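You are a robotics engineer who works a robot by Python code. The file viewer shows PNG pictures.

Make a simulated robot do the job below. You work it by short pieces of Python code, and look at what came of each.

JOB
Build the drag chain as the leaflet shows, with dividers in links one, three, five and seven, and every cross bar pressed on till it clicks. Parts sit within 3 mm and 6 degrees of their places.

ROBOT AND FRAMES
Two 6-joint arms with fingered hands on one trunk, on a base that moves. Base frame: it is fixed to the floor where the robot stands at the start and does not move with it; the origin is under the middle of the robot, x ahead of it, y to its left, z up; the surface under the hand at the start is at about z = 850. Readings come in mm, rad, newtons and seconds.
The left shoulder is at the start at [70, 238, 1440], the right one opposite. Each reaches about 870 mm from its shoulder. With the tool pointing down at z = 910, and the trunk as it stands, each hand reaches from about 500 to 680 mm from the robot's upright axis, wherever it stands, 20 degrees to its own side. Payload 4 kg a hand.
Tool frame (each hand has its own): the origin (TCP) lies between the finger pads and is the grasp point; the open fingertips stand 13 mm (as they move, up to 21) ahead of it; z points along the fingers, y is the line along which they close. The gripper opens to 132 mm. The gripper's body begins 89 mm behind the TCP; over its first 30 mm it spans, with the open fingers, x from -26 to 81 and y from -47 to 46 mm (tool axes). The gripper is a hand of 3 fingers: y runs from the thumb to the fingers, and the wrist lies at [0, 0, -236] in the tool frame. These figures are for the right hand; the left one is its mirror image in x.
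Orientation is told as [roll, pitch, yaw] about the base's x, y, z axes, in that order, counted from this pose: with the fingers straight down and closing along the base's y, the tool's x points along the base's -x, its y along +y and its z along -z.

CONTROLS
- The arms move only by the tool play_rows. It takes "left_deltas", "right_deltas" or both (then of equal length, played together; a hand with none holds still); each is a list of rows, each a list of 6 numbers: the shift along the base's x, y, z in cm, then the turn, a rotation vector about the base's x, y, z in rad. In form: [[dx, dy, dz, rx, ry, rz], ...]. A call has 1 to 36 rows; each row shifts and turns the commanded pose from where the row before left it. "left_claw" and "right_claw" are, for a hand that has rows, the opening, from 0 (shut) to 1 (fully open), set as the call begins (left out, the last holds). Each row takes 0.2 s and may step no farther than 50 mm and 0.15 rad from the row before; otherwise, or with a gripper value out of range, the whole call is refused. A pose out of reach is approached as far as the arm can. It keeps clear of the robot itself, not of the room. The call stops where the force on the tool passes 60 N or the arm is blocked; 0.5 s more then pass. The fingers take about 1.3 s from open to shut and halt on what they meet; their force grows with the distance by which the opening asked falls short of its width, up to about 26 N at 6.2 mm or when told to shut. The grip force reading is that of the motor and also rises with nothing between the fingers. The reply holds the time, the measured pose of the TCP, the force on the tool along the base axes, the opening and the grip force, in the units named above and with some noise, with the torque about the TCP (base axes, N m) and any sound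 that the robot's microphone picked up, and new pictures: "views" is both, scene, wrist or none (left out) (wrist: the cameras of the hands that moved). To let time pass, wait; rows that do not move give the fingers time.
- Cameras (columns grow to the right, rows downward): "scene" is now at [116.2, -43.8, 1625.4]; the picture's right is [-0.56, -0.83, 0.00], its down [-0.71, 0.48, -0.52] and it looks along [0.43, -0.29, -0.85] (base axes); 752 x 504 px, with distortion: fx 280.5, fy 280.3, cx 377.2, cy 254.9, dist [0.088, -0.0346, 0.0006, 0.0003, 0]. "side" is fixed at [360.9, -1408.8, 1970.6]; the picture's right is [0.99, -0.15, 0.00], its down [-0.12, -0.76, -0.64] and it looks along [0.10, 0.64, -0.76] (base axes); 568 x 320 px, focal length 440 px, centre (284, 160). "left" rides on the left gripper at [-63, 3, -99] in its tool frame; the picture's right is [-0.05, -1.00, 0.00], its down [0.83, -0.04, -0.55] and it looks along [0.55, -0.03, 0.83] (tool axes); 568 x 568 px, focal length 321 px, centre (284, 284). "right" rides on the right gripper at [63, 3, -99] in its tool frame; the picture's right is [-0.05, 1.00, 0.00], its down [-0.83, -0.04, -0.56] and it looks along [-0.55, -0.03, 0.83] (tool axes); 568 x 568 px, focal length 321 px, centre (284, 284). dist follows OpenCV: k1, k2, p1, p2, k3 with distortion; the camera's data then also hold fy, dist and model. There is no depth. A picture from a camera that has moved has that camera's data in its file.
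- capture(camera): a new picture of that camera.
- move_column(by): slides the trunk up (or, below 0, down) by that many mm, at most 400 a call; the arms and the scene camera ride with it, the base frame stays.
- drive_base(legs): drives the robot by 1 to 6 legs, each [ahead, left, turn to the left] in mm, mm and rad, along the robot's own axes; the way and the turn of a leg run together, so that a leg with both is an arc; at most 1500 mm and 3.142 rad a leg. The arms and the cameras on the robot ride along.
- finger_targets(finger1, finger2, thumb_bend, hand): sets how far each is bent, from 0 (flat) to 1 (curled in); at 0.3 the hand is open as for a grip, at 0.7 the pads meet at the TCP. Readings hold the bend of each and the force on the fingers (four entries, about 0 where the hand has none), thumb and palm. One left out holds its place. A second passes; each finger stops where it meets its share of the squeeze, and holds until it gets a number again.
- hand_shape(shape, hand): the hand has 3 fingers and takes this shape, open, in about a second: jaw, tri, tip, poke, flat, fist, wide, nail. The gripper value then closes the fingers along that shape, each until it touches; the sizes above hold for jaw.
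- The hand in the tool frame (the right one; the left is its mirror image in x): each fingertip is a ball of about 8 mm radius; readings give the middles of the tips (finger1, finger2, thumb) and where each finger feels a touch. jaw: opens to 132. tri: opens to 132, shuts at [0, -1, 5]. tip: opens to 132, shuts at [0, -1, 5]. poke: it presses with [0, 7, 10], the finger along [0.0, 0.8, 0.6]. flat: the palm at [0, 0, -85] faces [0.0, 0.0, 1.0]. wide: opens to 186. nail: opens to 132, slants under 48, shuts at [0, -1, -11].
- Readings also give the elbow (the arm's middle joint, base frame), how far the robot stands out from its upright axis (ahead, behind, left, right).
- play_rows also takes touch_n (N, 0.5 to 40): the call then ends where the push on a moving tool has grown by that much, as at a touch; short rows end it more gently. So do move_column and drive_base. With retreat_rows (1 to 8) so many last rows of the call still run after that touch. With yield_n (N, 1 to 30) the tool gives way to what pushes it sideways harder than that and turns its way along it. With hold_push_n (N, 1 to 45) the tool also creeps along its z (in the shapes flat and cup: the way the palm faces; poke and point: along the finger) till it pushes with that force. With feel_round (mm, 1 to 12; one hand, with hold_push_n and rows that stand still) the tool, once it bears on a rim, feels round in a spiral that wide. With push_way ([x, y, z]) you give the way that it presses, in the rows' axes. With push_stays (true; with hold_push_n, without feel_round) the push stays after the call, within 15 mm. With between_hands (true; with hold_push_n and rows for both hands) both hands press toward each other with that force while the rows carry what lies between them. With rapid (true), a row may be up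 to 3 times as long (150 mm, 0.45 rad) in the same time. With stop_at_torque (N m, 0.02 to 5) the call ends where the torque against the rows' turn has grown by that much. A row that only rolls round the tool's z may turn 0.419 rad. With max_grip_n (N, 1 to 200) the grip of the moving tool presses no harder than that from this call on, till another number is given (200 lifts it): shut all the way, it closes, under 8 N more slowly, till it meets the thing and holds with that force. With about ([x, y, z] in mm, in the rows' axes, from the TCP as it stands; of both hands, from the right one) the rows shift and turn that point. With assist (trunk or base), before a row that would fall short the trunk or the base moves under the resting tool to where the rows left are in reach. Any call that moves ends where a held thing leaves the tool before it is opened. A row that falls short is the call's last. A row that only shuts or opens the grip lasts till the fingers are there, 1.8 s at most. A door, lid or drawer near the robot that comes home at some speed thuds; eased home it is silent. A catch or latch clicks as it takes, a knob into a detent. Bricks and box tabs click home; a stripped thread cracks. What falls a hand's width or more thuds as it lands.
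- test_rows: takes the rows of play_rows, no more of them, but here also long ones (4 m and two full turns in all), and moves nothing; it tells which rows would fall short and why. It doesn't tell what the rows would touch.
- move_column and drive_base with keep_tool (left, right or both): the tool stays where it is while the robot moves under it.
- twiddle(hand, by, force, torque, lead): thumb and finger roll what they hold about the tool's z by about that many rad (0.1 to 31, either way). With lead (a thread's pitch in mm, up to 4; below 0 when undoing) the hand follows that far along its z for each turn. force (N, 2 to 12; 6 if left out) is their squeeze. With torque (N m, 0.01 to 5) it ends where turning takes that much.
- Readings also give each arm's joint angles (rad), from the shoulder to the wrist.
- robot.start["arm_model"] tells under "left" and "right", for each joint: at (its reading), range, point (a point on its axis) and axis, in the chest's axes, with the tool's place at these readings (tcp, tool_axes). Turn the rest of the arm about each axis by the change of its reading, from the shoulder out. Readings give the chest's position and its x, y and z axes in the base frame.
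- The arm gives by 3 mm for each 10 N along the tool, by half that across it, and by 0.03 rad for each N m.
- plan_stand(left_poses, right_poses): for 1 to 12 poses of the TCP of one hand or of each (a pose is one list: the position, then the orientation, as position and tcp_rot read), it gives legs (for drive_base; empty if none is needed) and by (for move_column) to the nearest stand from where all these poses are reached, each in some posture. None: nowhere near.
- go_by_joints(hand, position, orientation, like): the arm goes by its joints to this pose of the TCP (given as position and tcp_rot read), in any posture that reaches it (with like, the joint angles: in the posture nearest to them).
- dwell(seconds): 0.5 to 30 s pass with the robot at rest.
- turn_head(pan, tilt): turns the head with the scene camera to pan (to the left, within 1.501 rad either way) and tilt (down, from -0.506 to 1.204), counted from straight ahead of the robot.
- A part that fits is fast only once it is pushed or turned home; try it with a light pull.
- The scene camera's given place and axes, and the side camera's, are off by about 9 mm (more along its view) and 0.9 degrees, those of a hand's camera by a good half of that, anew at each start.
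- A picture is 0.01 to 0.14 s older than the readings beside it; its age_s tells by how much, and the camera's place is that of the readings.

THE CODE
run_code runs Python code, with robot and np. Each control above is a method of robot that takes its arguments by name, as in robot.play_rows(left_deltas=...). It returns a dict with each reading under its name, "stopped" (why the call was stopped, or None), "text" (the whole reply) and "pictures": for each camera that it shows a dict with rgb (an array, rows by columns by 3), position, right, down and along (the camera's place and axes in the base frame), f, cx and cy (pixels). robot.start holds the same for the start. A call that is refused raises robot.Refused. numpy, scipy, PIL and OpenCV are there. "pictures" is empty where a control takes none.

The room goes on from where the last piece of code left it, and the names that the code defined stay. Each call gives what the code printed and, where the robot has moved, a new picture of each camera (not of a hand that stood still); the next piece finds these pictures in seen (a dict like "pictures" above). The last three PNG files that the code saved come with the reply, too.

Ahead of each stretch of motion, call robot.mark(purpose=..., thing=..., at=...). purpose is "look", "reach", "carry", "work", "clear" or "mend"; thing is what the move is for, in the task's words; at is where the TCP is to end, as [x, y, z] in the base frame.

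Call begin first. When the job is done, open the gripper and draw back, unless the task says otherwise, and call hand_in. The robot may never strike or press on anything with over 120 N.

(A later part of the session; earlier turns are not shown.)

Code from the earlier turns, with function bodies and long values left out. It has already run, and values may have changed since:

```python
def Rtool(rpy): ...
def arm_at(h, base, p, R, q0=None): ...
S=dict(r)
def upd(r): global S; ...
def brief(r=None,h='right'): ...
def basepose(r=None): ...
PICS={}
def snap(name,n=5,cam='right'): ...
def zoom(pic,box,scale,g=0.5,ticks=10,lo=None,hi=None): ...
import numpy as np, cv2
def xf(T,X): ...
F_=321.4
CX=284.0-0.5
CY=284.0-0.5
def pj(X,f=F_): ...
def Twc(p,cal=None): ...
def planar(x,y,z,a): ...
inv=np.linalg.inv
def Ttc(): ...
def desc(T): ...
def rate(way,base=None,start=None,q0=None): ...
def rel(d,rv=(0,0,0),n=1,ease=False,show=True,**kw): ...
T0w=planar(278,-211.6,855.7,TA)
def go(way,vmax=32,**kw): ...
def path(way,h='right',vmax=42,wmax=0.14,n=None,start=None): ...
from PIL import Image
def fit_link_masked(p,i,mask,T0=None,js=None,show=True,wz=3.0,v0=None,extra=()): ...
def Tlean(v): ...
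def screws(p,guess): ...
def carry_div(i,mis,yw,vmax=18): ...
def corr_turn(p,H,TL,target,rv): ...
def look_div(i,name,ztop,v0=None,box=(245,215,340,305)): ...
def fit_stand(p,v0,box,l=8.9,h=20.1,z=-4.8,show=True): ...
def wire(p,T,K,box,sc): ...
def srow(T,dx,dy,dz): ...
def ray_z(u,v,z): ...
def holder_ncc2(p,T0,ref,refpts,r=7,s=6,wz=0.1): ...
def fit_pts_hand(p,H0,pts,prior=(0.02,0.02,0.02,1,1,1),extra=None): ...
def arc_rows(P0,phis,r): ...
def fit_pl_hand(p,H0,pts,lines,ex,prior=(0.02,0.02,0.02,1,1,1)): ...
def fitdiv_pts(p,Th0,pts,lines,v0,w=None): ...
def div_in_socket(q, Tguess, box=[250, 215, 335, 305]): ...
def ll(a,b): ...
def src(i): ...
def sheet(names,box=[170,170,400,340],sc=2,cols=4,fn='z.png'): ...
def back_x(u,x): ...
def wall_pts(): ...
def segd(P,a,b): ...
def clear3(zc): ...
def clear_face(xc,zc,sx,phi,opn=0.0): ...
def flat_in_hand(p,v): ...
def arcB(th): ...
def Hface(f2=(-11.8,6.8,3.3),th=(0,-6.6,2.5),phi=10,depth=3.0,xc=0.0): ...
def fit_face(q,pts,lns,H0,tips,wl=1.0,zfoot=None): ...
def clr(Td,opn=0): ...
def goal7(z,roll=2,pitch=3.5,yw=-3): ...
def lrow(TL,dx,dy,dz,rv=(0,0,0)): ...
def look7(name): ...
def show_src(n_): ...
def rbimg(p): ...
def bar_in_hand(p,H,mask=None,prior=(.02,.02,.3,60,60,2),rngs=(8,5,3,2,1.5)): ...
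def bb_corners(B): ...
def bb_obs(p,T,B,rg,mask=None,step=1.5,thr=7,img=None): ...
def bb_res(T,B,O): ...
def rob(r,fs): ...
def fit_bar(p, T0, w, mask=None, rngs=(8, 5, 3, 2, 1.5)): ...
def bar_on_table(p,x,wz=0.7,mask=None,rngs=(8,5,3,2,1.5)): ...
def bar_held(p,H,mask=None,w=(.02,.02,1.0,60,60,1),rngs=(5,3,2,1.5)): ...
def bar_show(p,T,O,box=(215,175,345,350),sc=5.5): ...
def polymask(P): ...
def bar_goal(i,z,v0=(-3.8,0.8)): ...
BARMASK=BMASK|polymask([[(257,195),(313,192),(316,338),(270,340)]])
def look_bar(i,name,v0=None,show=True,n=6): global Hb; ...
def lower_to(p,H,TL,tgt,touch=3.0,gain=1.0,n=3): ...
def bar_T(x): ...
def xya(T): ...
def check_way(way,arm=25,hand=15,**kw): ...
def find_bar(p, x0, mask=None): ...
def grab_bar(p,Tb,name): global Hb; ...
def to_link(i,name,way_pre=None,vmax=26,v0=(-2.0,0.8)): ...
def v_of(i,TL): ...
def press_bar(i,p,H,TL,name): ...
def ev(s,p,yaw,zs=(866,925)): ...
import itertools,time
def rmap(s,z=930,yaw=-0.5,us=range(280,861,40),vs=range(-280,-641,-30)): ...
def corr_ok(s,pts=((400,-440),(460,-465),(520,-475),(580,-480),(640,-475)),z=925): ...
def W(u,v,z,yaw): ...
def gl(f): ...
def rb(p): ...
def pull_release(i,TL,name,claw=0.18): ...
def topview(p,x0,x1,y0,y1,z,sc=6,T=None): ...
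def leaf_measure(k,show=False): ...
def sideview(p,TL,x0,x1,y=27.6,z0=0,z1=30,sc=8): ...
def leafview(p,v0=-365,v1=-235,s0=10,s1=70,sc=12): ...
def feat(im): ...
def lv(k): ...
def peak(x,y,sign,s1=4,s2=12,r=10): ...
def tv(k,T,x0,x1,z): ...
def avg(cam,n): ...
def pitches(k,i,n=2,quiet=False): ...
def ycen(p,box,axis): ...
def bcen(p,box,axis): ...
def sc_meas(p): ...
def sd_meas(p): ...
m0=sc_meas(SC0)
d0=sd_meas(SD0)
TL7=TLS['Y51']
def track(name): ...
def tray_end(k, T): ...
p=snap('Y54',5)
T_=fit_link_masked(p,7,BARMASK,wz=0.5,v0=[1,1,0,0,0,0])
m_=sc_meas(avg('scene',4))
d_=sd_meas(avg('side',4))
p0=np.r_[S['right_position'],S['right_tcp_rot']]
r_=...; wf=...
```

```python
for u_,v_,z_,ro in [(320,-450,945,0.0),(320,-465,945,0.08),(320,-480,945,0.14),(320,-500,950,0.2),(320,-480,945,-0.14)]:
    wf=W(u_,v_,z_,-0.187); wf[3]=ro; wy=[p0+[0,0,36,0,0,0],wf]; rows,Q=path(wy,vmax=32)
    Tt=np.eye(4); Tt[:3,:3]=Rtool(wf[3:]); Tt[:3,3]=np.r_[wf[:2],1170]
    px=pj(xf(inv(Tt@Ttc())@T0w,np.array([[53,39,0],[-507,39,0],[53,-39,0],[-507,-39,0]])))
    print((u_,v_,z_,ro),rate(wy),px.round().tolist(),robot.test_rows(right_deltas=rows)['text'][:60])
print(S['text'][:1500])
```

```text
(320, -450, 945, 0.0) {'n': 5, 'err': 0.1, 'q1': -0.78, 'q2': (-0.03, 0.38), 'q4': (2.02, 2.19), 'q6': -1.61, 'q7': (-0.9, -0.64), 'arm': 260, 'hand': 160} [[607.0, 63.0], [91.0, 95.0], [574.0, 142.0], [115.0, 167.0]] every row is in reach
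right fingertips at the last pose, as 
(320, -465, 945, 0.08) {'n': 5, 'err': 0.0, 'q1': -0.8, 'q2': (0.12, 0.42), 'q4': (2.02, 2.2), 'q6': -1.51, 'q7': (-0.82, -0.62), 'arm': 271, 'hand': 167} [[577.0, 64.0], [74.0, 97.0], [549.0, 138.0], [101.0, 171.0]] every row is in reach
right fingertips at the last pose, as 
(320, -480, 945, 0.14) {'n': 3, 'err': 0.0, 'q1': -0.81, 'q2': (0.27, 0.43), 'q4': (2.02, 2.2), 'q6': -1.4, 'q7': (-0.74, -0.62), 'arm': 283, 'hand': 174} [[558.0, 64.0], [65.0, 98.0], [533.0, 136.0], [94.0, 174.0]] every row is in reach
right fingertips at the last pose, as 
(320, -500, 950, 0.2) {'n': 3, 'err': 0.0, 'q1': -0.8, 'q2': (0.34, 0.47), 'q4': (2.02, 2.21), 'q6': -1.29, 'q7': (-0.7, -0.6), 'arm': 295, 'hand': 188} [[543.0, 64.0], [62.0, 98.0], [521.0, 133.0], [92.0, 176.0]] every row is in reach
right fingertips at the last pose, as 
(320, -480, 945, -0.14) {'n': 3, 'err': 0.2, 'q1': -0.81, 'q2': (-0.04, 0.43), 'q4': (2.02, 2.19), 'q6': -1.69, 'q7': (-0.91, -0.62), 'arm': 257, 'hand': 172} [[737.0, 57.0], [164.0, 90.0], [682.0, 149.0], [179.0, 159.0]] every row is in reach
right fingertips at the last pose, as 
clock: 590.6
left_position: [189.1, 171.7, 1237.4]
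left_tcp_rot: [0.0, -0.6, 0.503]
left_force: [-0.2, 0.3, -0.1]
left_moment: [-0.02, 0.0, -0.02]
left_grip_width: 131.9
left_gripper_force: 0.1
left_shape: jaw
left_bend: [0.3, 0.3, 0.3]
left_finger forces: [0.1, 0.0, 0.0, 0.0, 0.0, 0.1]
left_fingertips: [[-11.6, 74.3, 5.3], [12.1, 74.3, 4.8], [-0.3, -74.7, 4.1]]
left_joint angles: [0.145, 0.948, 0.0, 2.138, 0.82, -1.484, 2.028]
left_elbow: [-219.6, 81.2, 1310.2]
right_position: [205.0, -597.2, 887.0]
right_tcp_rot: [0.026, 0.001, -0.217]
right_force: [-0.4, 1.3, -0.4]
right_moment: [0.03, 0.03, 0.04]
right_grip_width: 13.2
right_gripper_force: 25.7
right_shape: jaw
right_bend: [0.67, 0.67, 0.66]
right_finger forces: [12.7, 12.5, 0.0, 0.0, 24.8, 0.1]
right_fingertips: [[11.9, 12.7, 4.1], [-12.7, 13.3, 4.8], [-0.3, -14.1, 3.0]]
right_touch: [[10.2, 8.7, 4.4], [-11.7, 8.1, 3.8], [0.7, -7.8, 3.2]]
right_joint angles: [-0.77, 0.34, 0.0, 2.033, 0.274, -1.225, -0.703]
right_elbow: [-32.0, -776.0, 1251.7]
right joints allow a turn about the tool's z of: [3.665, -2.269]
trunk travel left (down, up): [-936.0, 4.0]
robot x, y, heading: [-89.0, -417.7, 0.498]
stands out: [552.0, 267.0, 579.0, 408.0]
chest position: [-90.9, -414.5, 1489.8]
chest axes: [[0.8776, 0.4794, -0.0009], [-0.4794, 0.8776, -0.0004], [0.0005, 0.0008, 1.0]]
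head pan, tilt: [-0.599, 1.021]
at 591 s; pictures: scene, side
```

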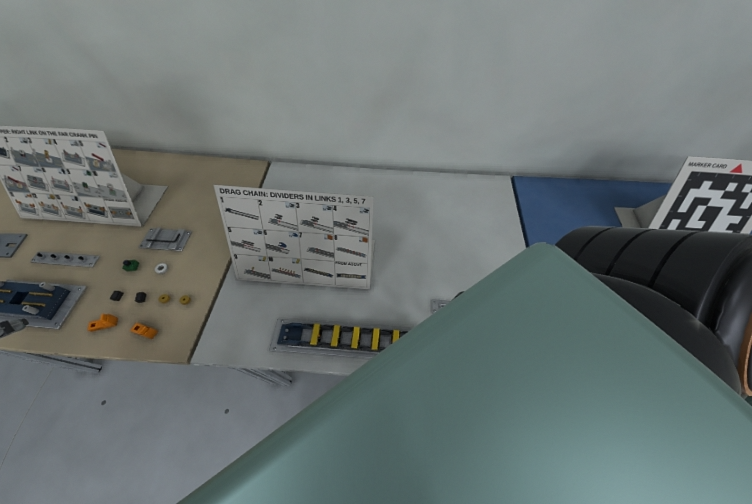

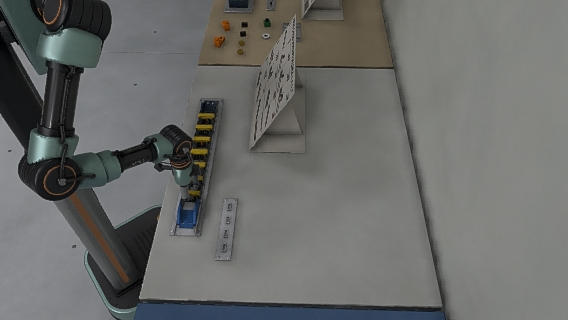

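```python
bnow=basepose(); q_now=S['right_joint angles']; res=[]
CP=np.array([[53,39,0],[-507,39,0],[53,-39,0],[-507,-39,0]])
for u_,v_,z_,ro,pi_ in itertools.product((290,330,370),(-440,-480,-520),(1080,1120,1160),(0.15,0.3,0.45),(-0.2,0,0.2)):
    wf=W(u_,v_,z_,-0.187); wf[3]=ro; wf[4]=pi_
    Tt=np.eye(4); Tt[:3,:3]=Rtool(wf[3:]); Tt[:3,3]=wf[:3]; px=pj(xf(inv(Tt@Ttc())@T0w,CP))
    if px.min()<12 or px[:,0].max()>556 or px[:,1].max()>240: continue
    q,e,ps=arm_at('right',bnow,wf[:3],Rtool(wf[3:]),q_now)
    if e>1 or q[0]<-1.08 or q[1]<0.05 or q[3]>2.46: continue
    res.append((round(px[0,0]-px[1,0]),(u_,v_,z_,ro,pi_),q.round(2),wf,px))
res.sort(key=lambda r:-r[0]); print(len(res))
for r_ in res[:8]:
    wy=[p0+[0,0,36,0,0,0],r_[3]]; rows,Q=path(wy,vmax=36); print(r_[:3],r_[4].round().tolist(),rate(wy)['hand'],robot.test_rows(right_deltas=rows)['text'][:40].replace('\n',' '))
```

```text
1
(487, (370, -440, 1160, 0.15, 0.2), array([-0.16,  0.88,  0.  ,  2.45,  1.2 , -1.84, -0.1 ])) [[515.0, 80.0], [28.0, 115.0], [503.0, 149.0], [54.0, 190.0]] 204 right hand would fall short: row 7, 8 (r
at 591 s; pictures: scene, side
```

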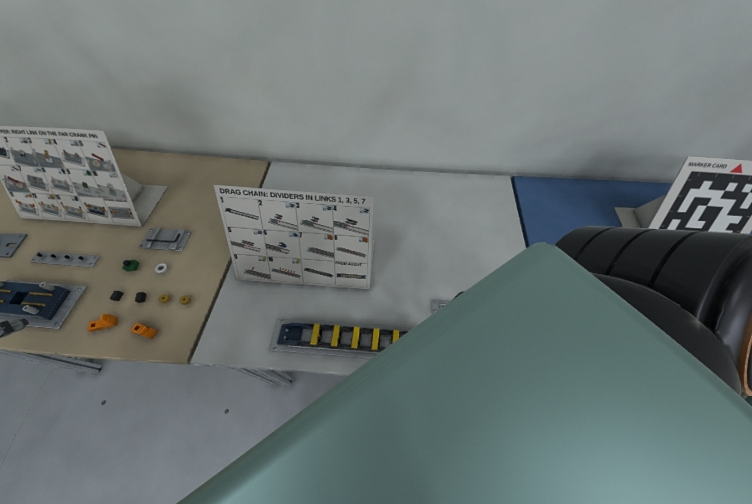

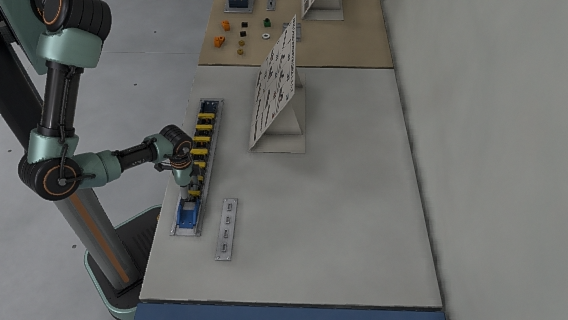

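```python
rng=np.random.default_rng(0); res=[]; t0=time.time()
while time.time()-t0<25:
    u_,v_,z_=rng.uniform(270,460),rng.uniform(-700,-420),rng.uniform(1000,1160); ro,pi_,ya=rng.uniform(-0.2,0.6),rng.uniform(-0.3,0.45),rng.uniform(-1.0,0.8)
    wf=W(u_,v_,z_,ya); wf[3]=ro; wf[4]=pi_
    Tt=np.eye(4); Tt[:3,:3]=Rtool(wf[3:]); Tt[:3,3]=wf[:3]; px=pj(xf(inv(Tt@Ttc())@T0w,CP))
    if px.min()<12 or px[:,0].max()>556 or px[:,1].max()>245: continue
    q,e,ps=arm_at('right',bnow,wf[:3],Rtool(wf[3:]),q_now)
    if e>1 or q[0]<-1.05 or q[1]<0.1 or q[3]>2.4 or q[5]<-1.7: continue
    res.append((round(np.linalg.norm(wf[:3]-p0[:3])+150*np.linalg.norm(wf[3:]-p0[3:])),np.round((u_,v_,z_,ro,pi_,ya),2),q.round(2),wf,px))
res.sort(key=lambda r:r[0]); print(len(res))
for r_ in res[:6]:
    wy=[p0+[0,0,36,0,0,0],r_[3]]; rows,Q=path(wy,vmax=36); print(r_[:3],r_[4].round().tolist(),rate(wy)['hand'],robot.test_rows(right_deltas=rows)['text'][:40].replace('\n',' '))
```

```text
8
(285, array([ 348.23, -472.52, 1088.6 ,    0.22,    0.3 ,    0.01]), array([-0.43,  0.98,  0.  ,  2.32,  1.22, -1.55, -0.45])) [[547.0, 179.0], [27.0, 115.0], [529.0, 242.0], [37.0, 206.0]] 204 every row is in reach right fingertips a
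(301, array([ 430.15, -509.49, 1066.17,    0.32,    0.4 ,   -0.05]), array([-0.44,  1.21,  0.  ,  1.94,  1.61, -1.3 , -0.74])) [[549.0, 99.0], [14.0, 55.0], [543.0, 166.0], [31.0, 158.0]] 163 right hand would fall short: row 6, 7 (r
(324, array([ 395.82, -464.08, 1132.93,    0.19,    0.22,   -0.06]), array([-0.32,  1.19,  0.  ,  2.33,  1.35, -1.48, -0.31])) [[539.0, 99.0], [24.0, 53.0], [520.0, 167.0], [43.0, 145.0]] 197 right hand would fall short: row 7, 8 (r
(326, array([ 429.31, -477.19, 1096.37,    0.19,    0.42,   -0.34]), array([-0.32,  1.14,  0.  ,  2.04,  1.51, -1.43, -0.32])) [[527.0, 19.0], [14.0, 143.0], [536.0, 92.0], [47.0, 223.0]] 149 every row is in reach right fingertips a
(353, array([ 456.13, -476.41, 1116.54,    0.19,    0.41,   -0.27]), array([-0.18,  1.09,  0.  ,  1.98,  1.51, -1.58, -0.4 ])) [[520.0, 25.0], [19.0, 101.0], [524.0, 95.0], [46.0, 181.0]] 139 right hand would fall short: row 7 (row 
(362, array([ 418.81, -498.29, 1116.29,    0.4 ,    0.43,    0.13]), array([-0.67,  1.74,  0.  ,  2.  ,  2.12, -0.95, -1.01])) [[480.0, 179.0], [33.0, 76.0], [472.0, 231.0], [31.0, 163.0]] 189 right hand would fall short: row 6, 7, 8
at 591 s; pictures: scene, side
```

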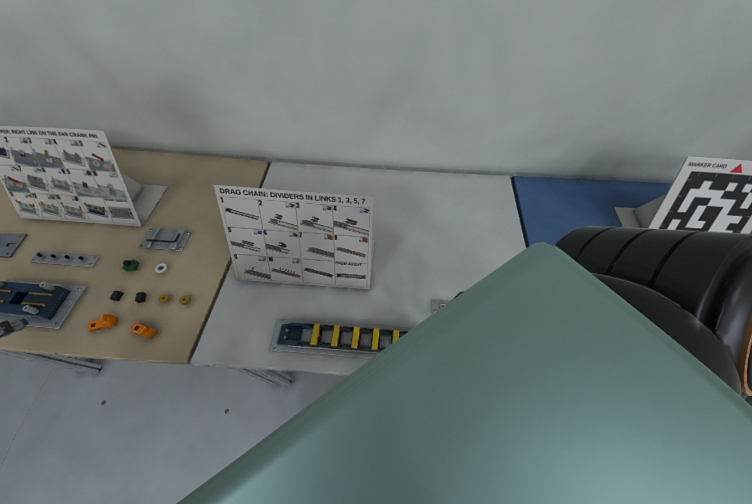

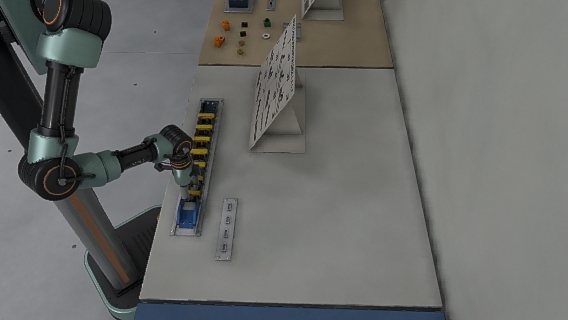

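```python
wf=res[0][3]
robot.mark(purpose='clear',thing='drag chain',at=list(map(float,wf[:3])))
upd(robot.play_rows(right_deltas=[[0]*6],right_claw=0.18)); brief()
p=snap('Y55',5); T_=fit_link_masked(p,7,BARMASK,wz=0.5,v0=[-1,1,0,0,0,0]); print(tray_end('Y55',T_))
rel([0,0,36],n=2)
assert not S['stopped']
go([wf],claw=1.0,vmax=32,check=True)
p=snap('Z1',12)
Image.fromarray(zoom(p,[0,90,568,260],3.2).astype(np.uint8)).save('z.png')
```

```text
t591.7 pos [204.8, -597.2, 887.2] rot [0.025, 0.002, -0.217] F [-0.2, 0.3, 0.2] M [0.03, -0.03, 0.01] w 22.0 gf 0.1 ff [0.0, 0.2, 0.0, 0.1, 0.0, 0.0] stop None ["right joints allow a turn about the tool's z of: [3.665, -2.269]"]
link 7 [-1.2   0.98  0.72 -0.   -0.   -0.35] 146 152 0.08
[-127.1, -105.5]
t592.5 pos [203.6, -597.8, 923.7] rot [0.025, 0.002, -0.217] F [-0.3, -0.1, 0.0] M [0.0, 0.01, 0.02] w 24.9 gf 0.0 ff [0.0, 0.0, 0.1, 0.0, 0.0, 0.0] stop None ["right joints allow a turn about the tool's z of: [3.491, -2.269]"]
t594.5 pos [262.8, -525.6, 1089.8] rot [0.221, 0.296, 0.011] F [-0.6, 0.0, -0.3] M [0.01, 0.0, 0.01] w 131.1 gf 0.0 ff [0.0, 0.1, 0.0, 0.0, 0.0, 0.0] stop None ["right joints allow a turn about the tool's z of: [3.316, -2.443]"]
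at 594 s; pictures: scene, right, side, z.png
```

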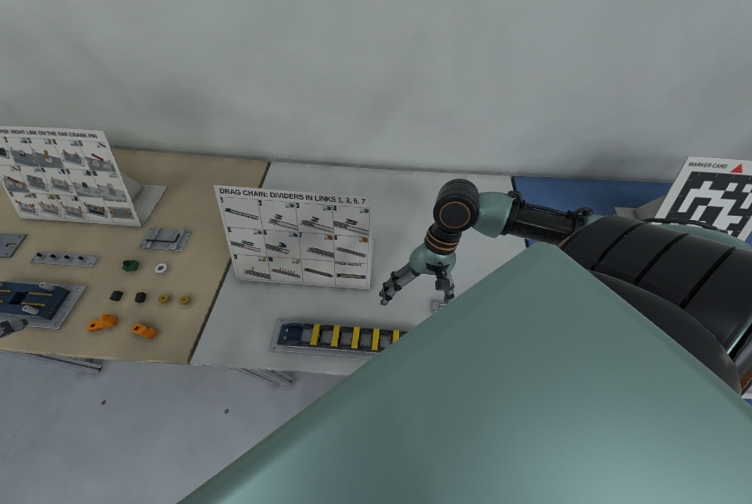

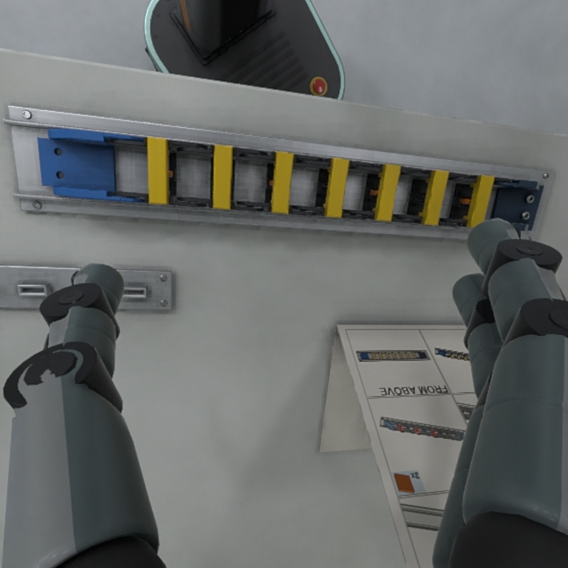

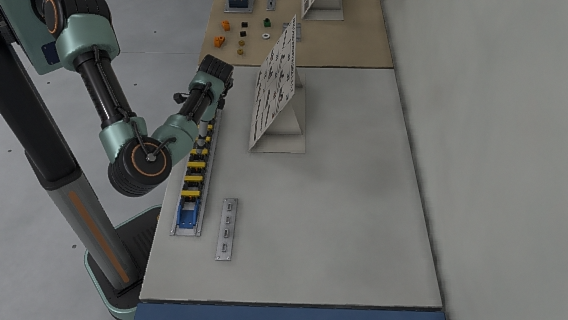

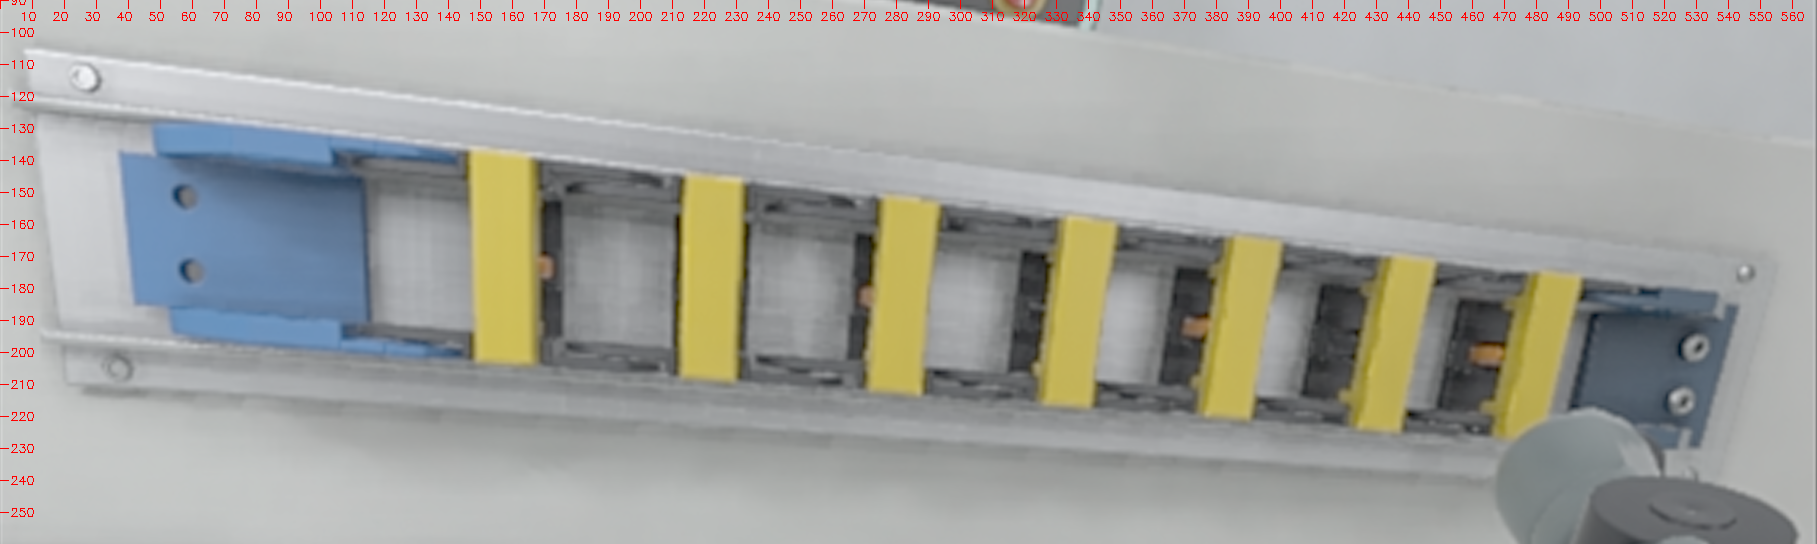

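```python
p=PICS['Z1']; Tc=inv(Twc(p))@T0w
def back(uv_,z,Tc):
    Ti=inv(Tc); d=Ti[:3,:3]@np.array([(uv_[0]-CX)/F_,(uv_[1]-CY)/F_,1]); return Ti[:3,3]+d*(z-Ti[2,3])/d[2]
im0=topview(p,-535,85,-50,50,1.5,sc=3); Image.fromarray(im0).save('z.png')
Image.fromarray(np.hstack([zoom(p,b_,16) for b_ in [[15,103,39,127],[25,193,49,217],[534,163,558,187],[47,139,71,163]]]).astype(np.uint8)).save('y.png')
MZ=np.zeros((568,568),bool); MZ[214:,462:]=True
BZ={}
for i in range(1,8):
    T1,q1_,O=fit_bar(p,Tc@planar(-56.2*i-1,0.5,18.2,0),[.01,.01,20,3000,3000,.5],MZ,(6,4,3,2,1.5)); BZ[i]=inv(Tc)@T1; print(i,desc(BZ[i]),q1_)
```

```text
1 [-56.35   0.36  18.2    0.    -0.    -0.97] (60, 0.12)
2 [-112.84    0.53   18.2    -0.     -0.     -1.11] (85, 0.17)
3 [-168.77    0.91   18.2    -0.     -0.     -1.37] (83, 0.19)
4 [-224.24    0.95   18.2    -0.     -0.     -0.84] (91, 0.31)
5 [-280.02    0.84   18.2    -0.     -0.     -0.67] (100, 0.27)
6 [-337.03    0.63   18.2    -0.     -0.      0.04] (106, 0.28)
7 [-393.88    0.59   18.2    -0.      0.      0.31] (108, 0.32)
at 594 s; pictures: z.png, y.png
```

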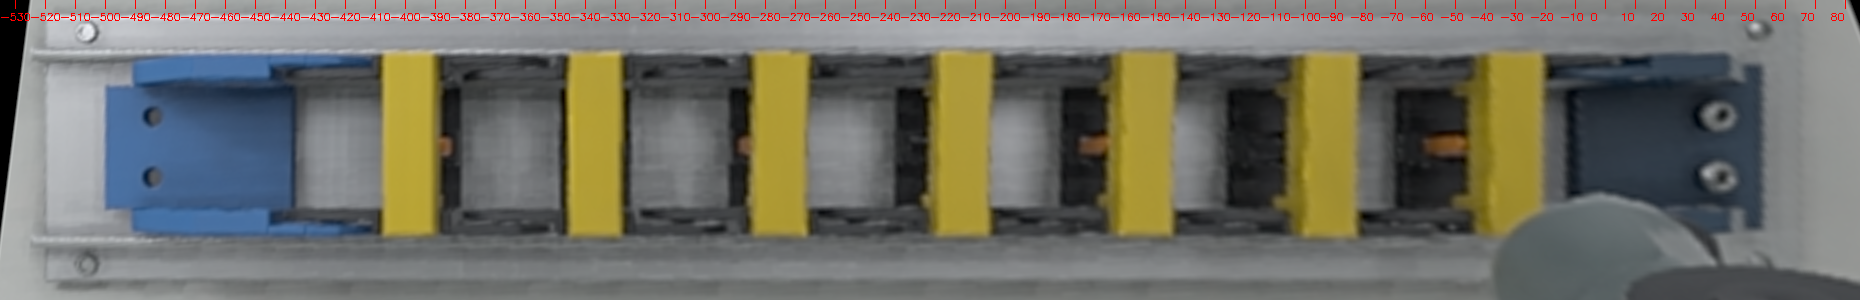

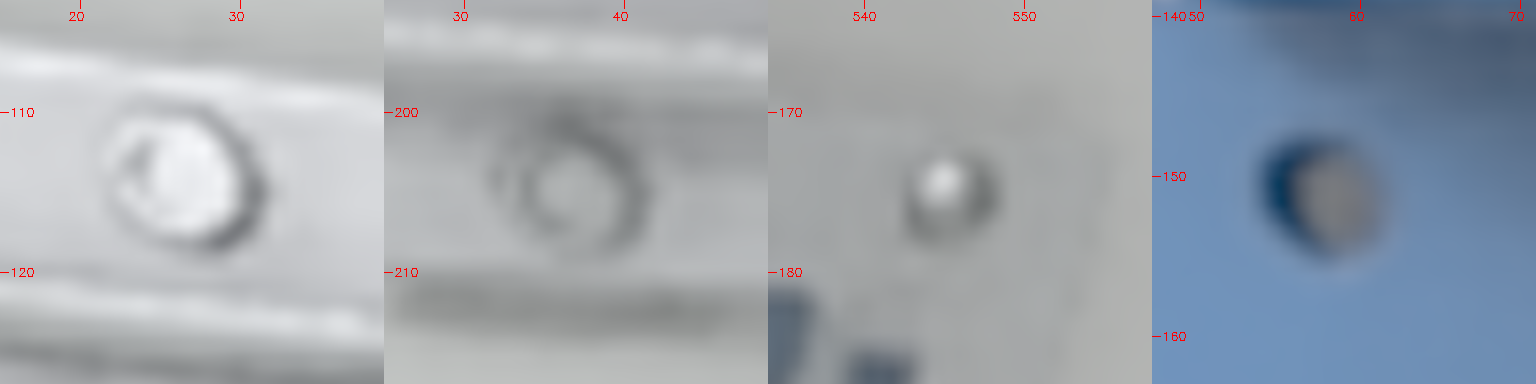

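Request:
hand_in()

```text
Handed in.
```

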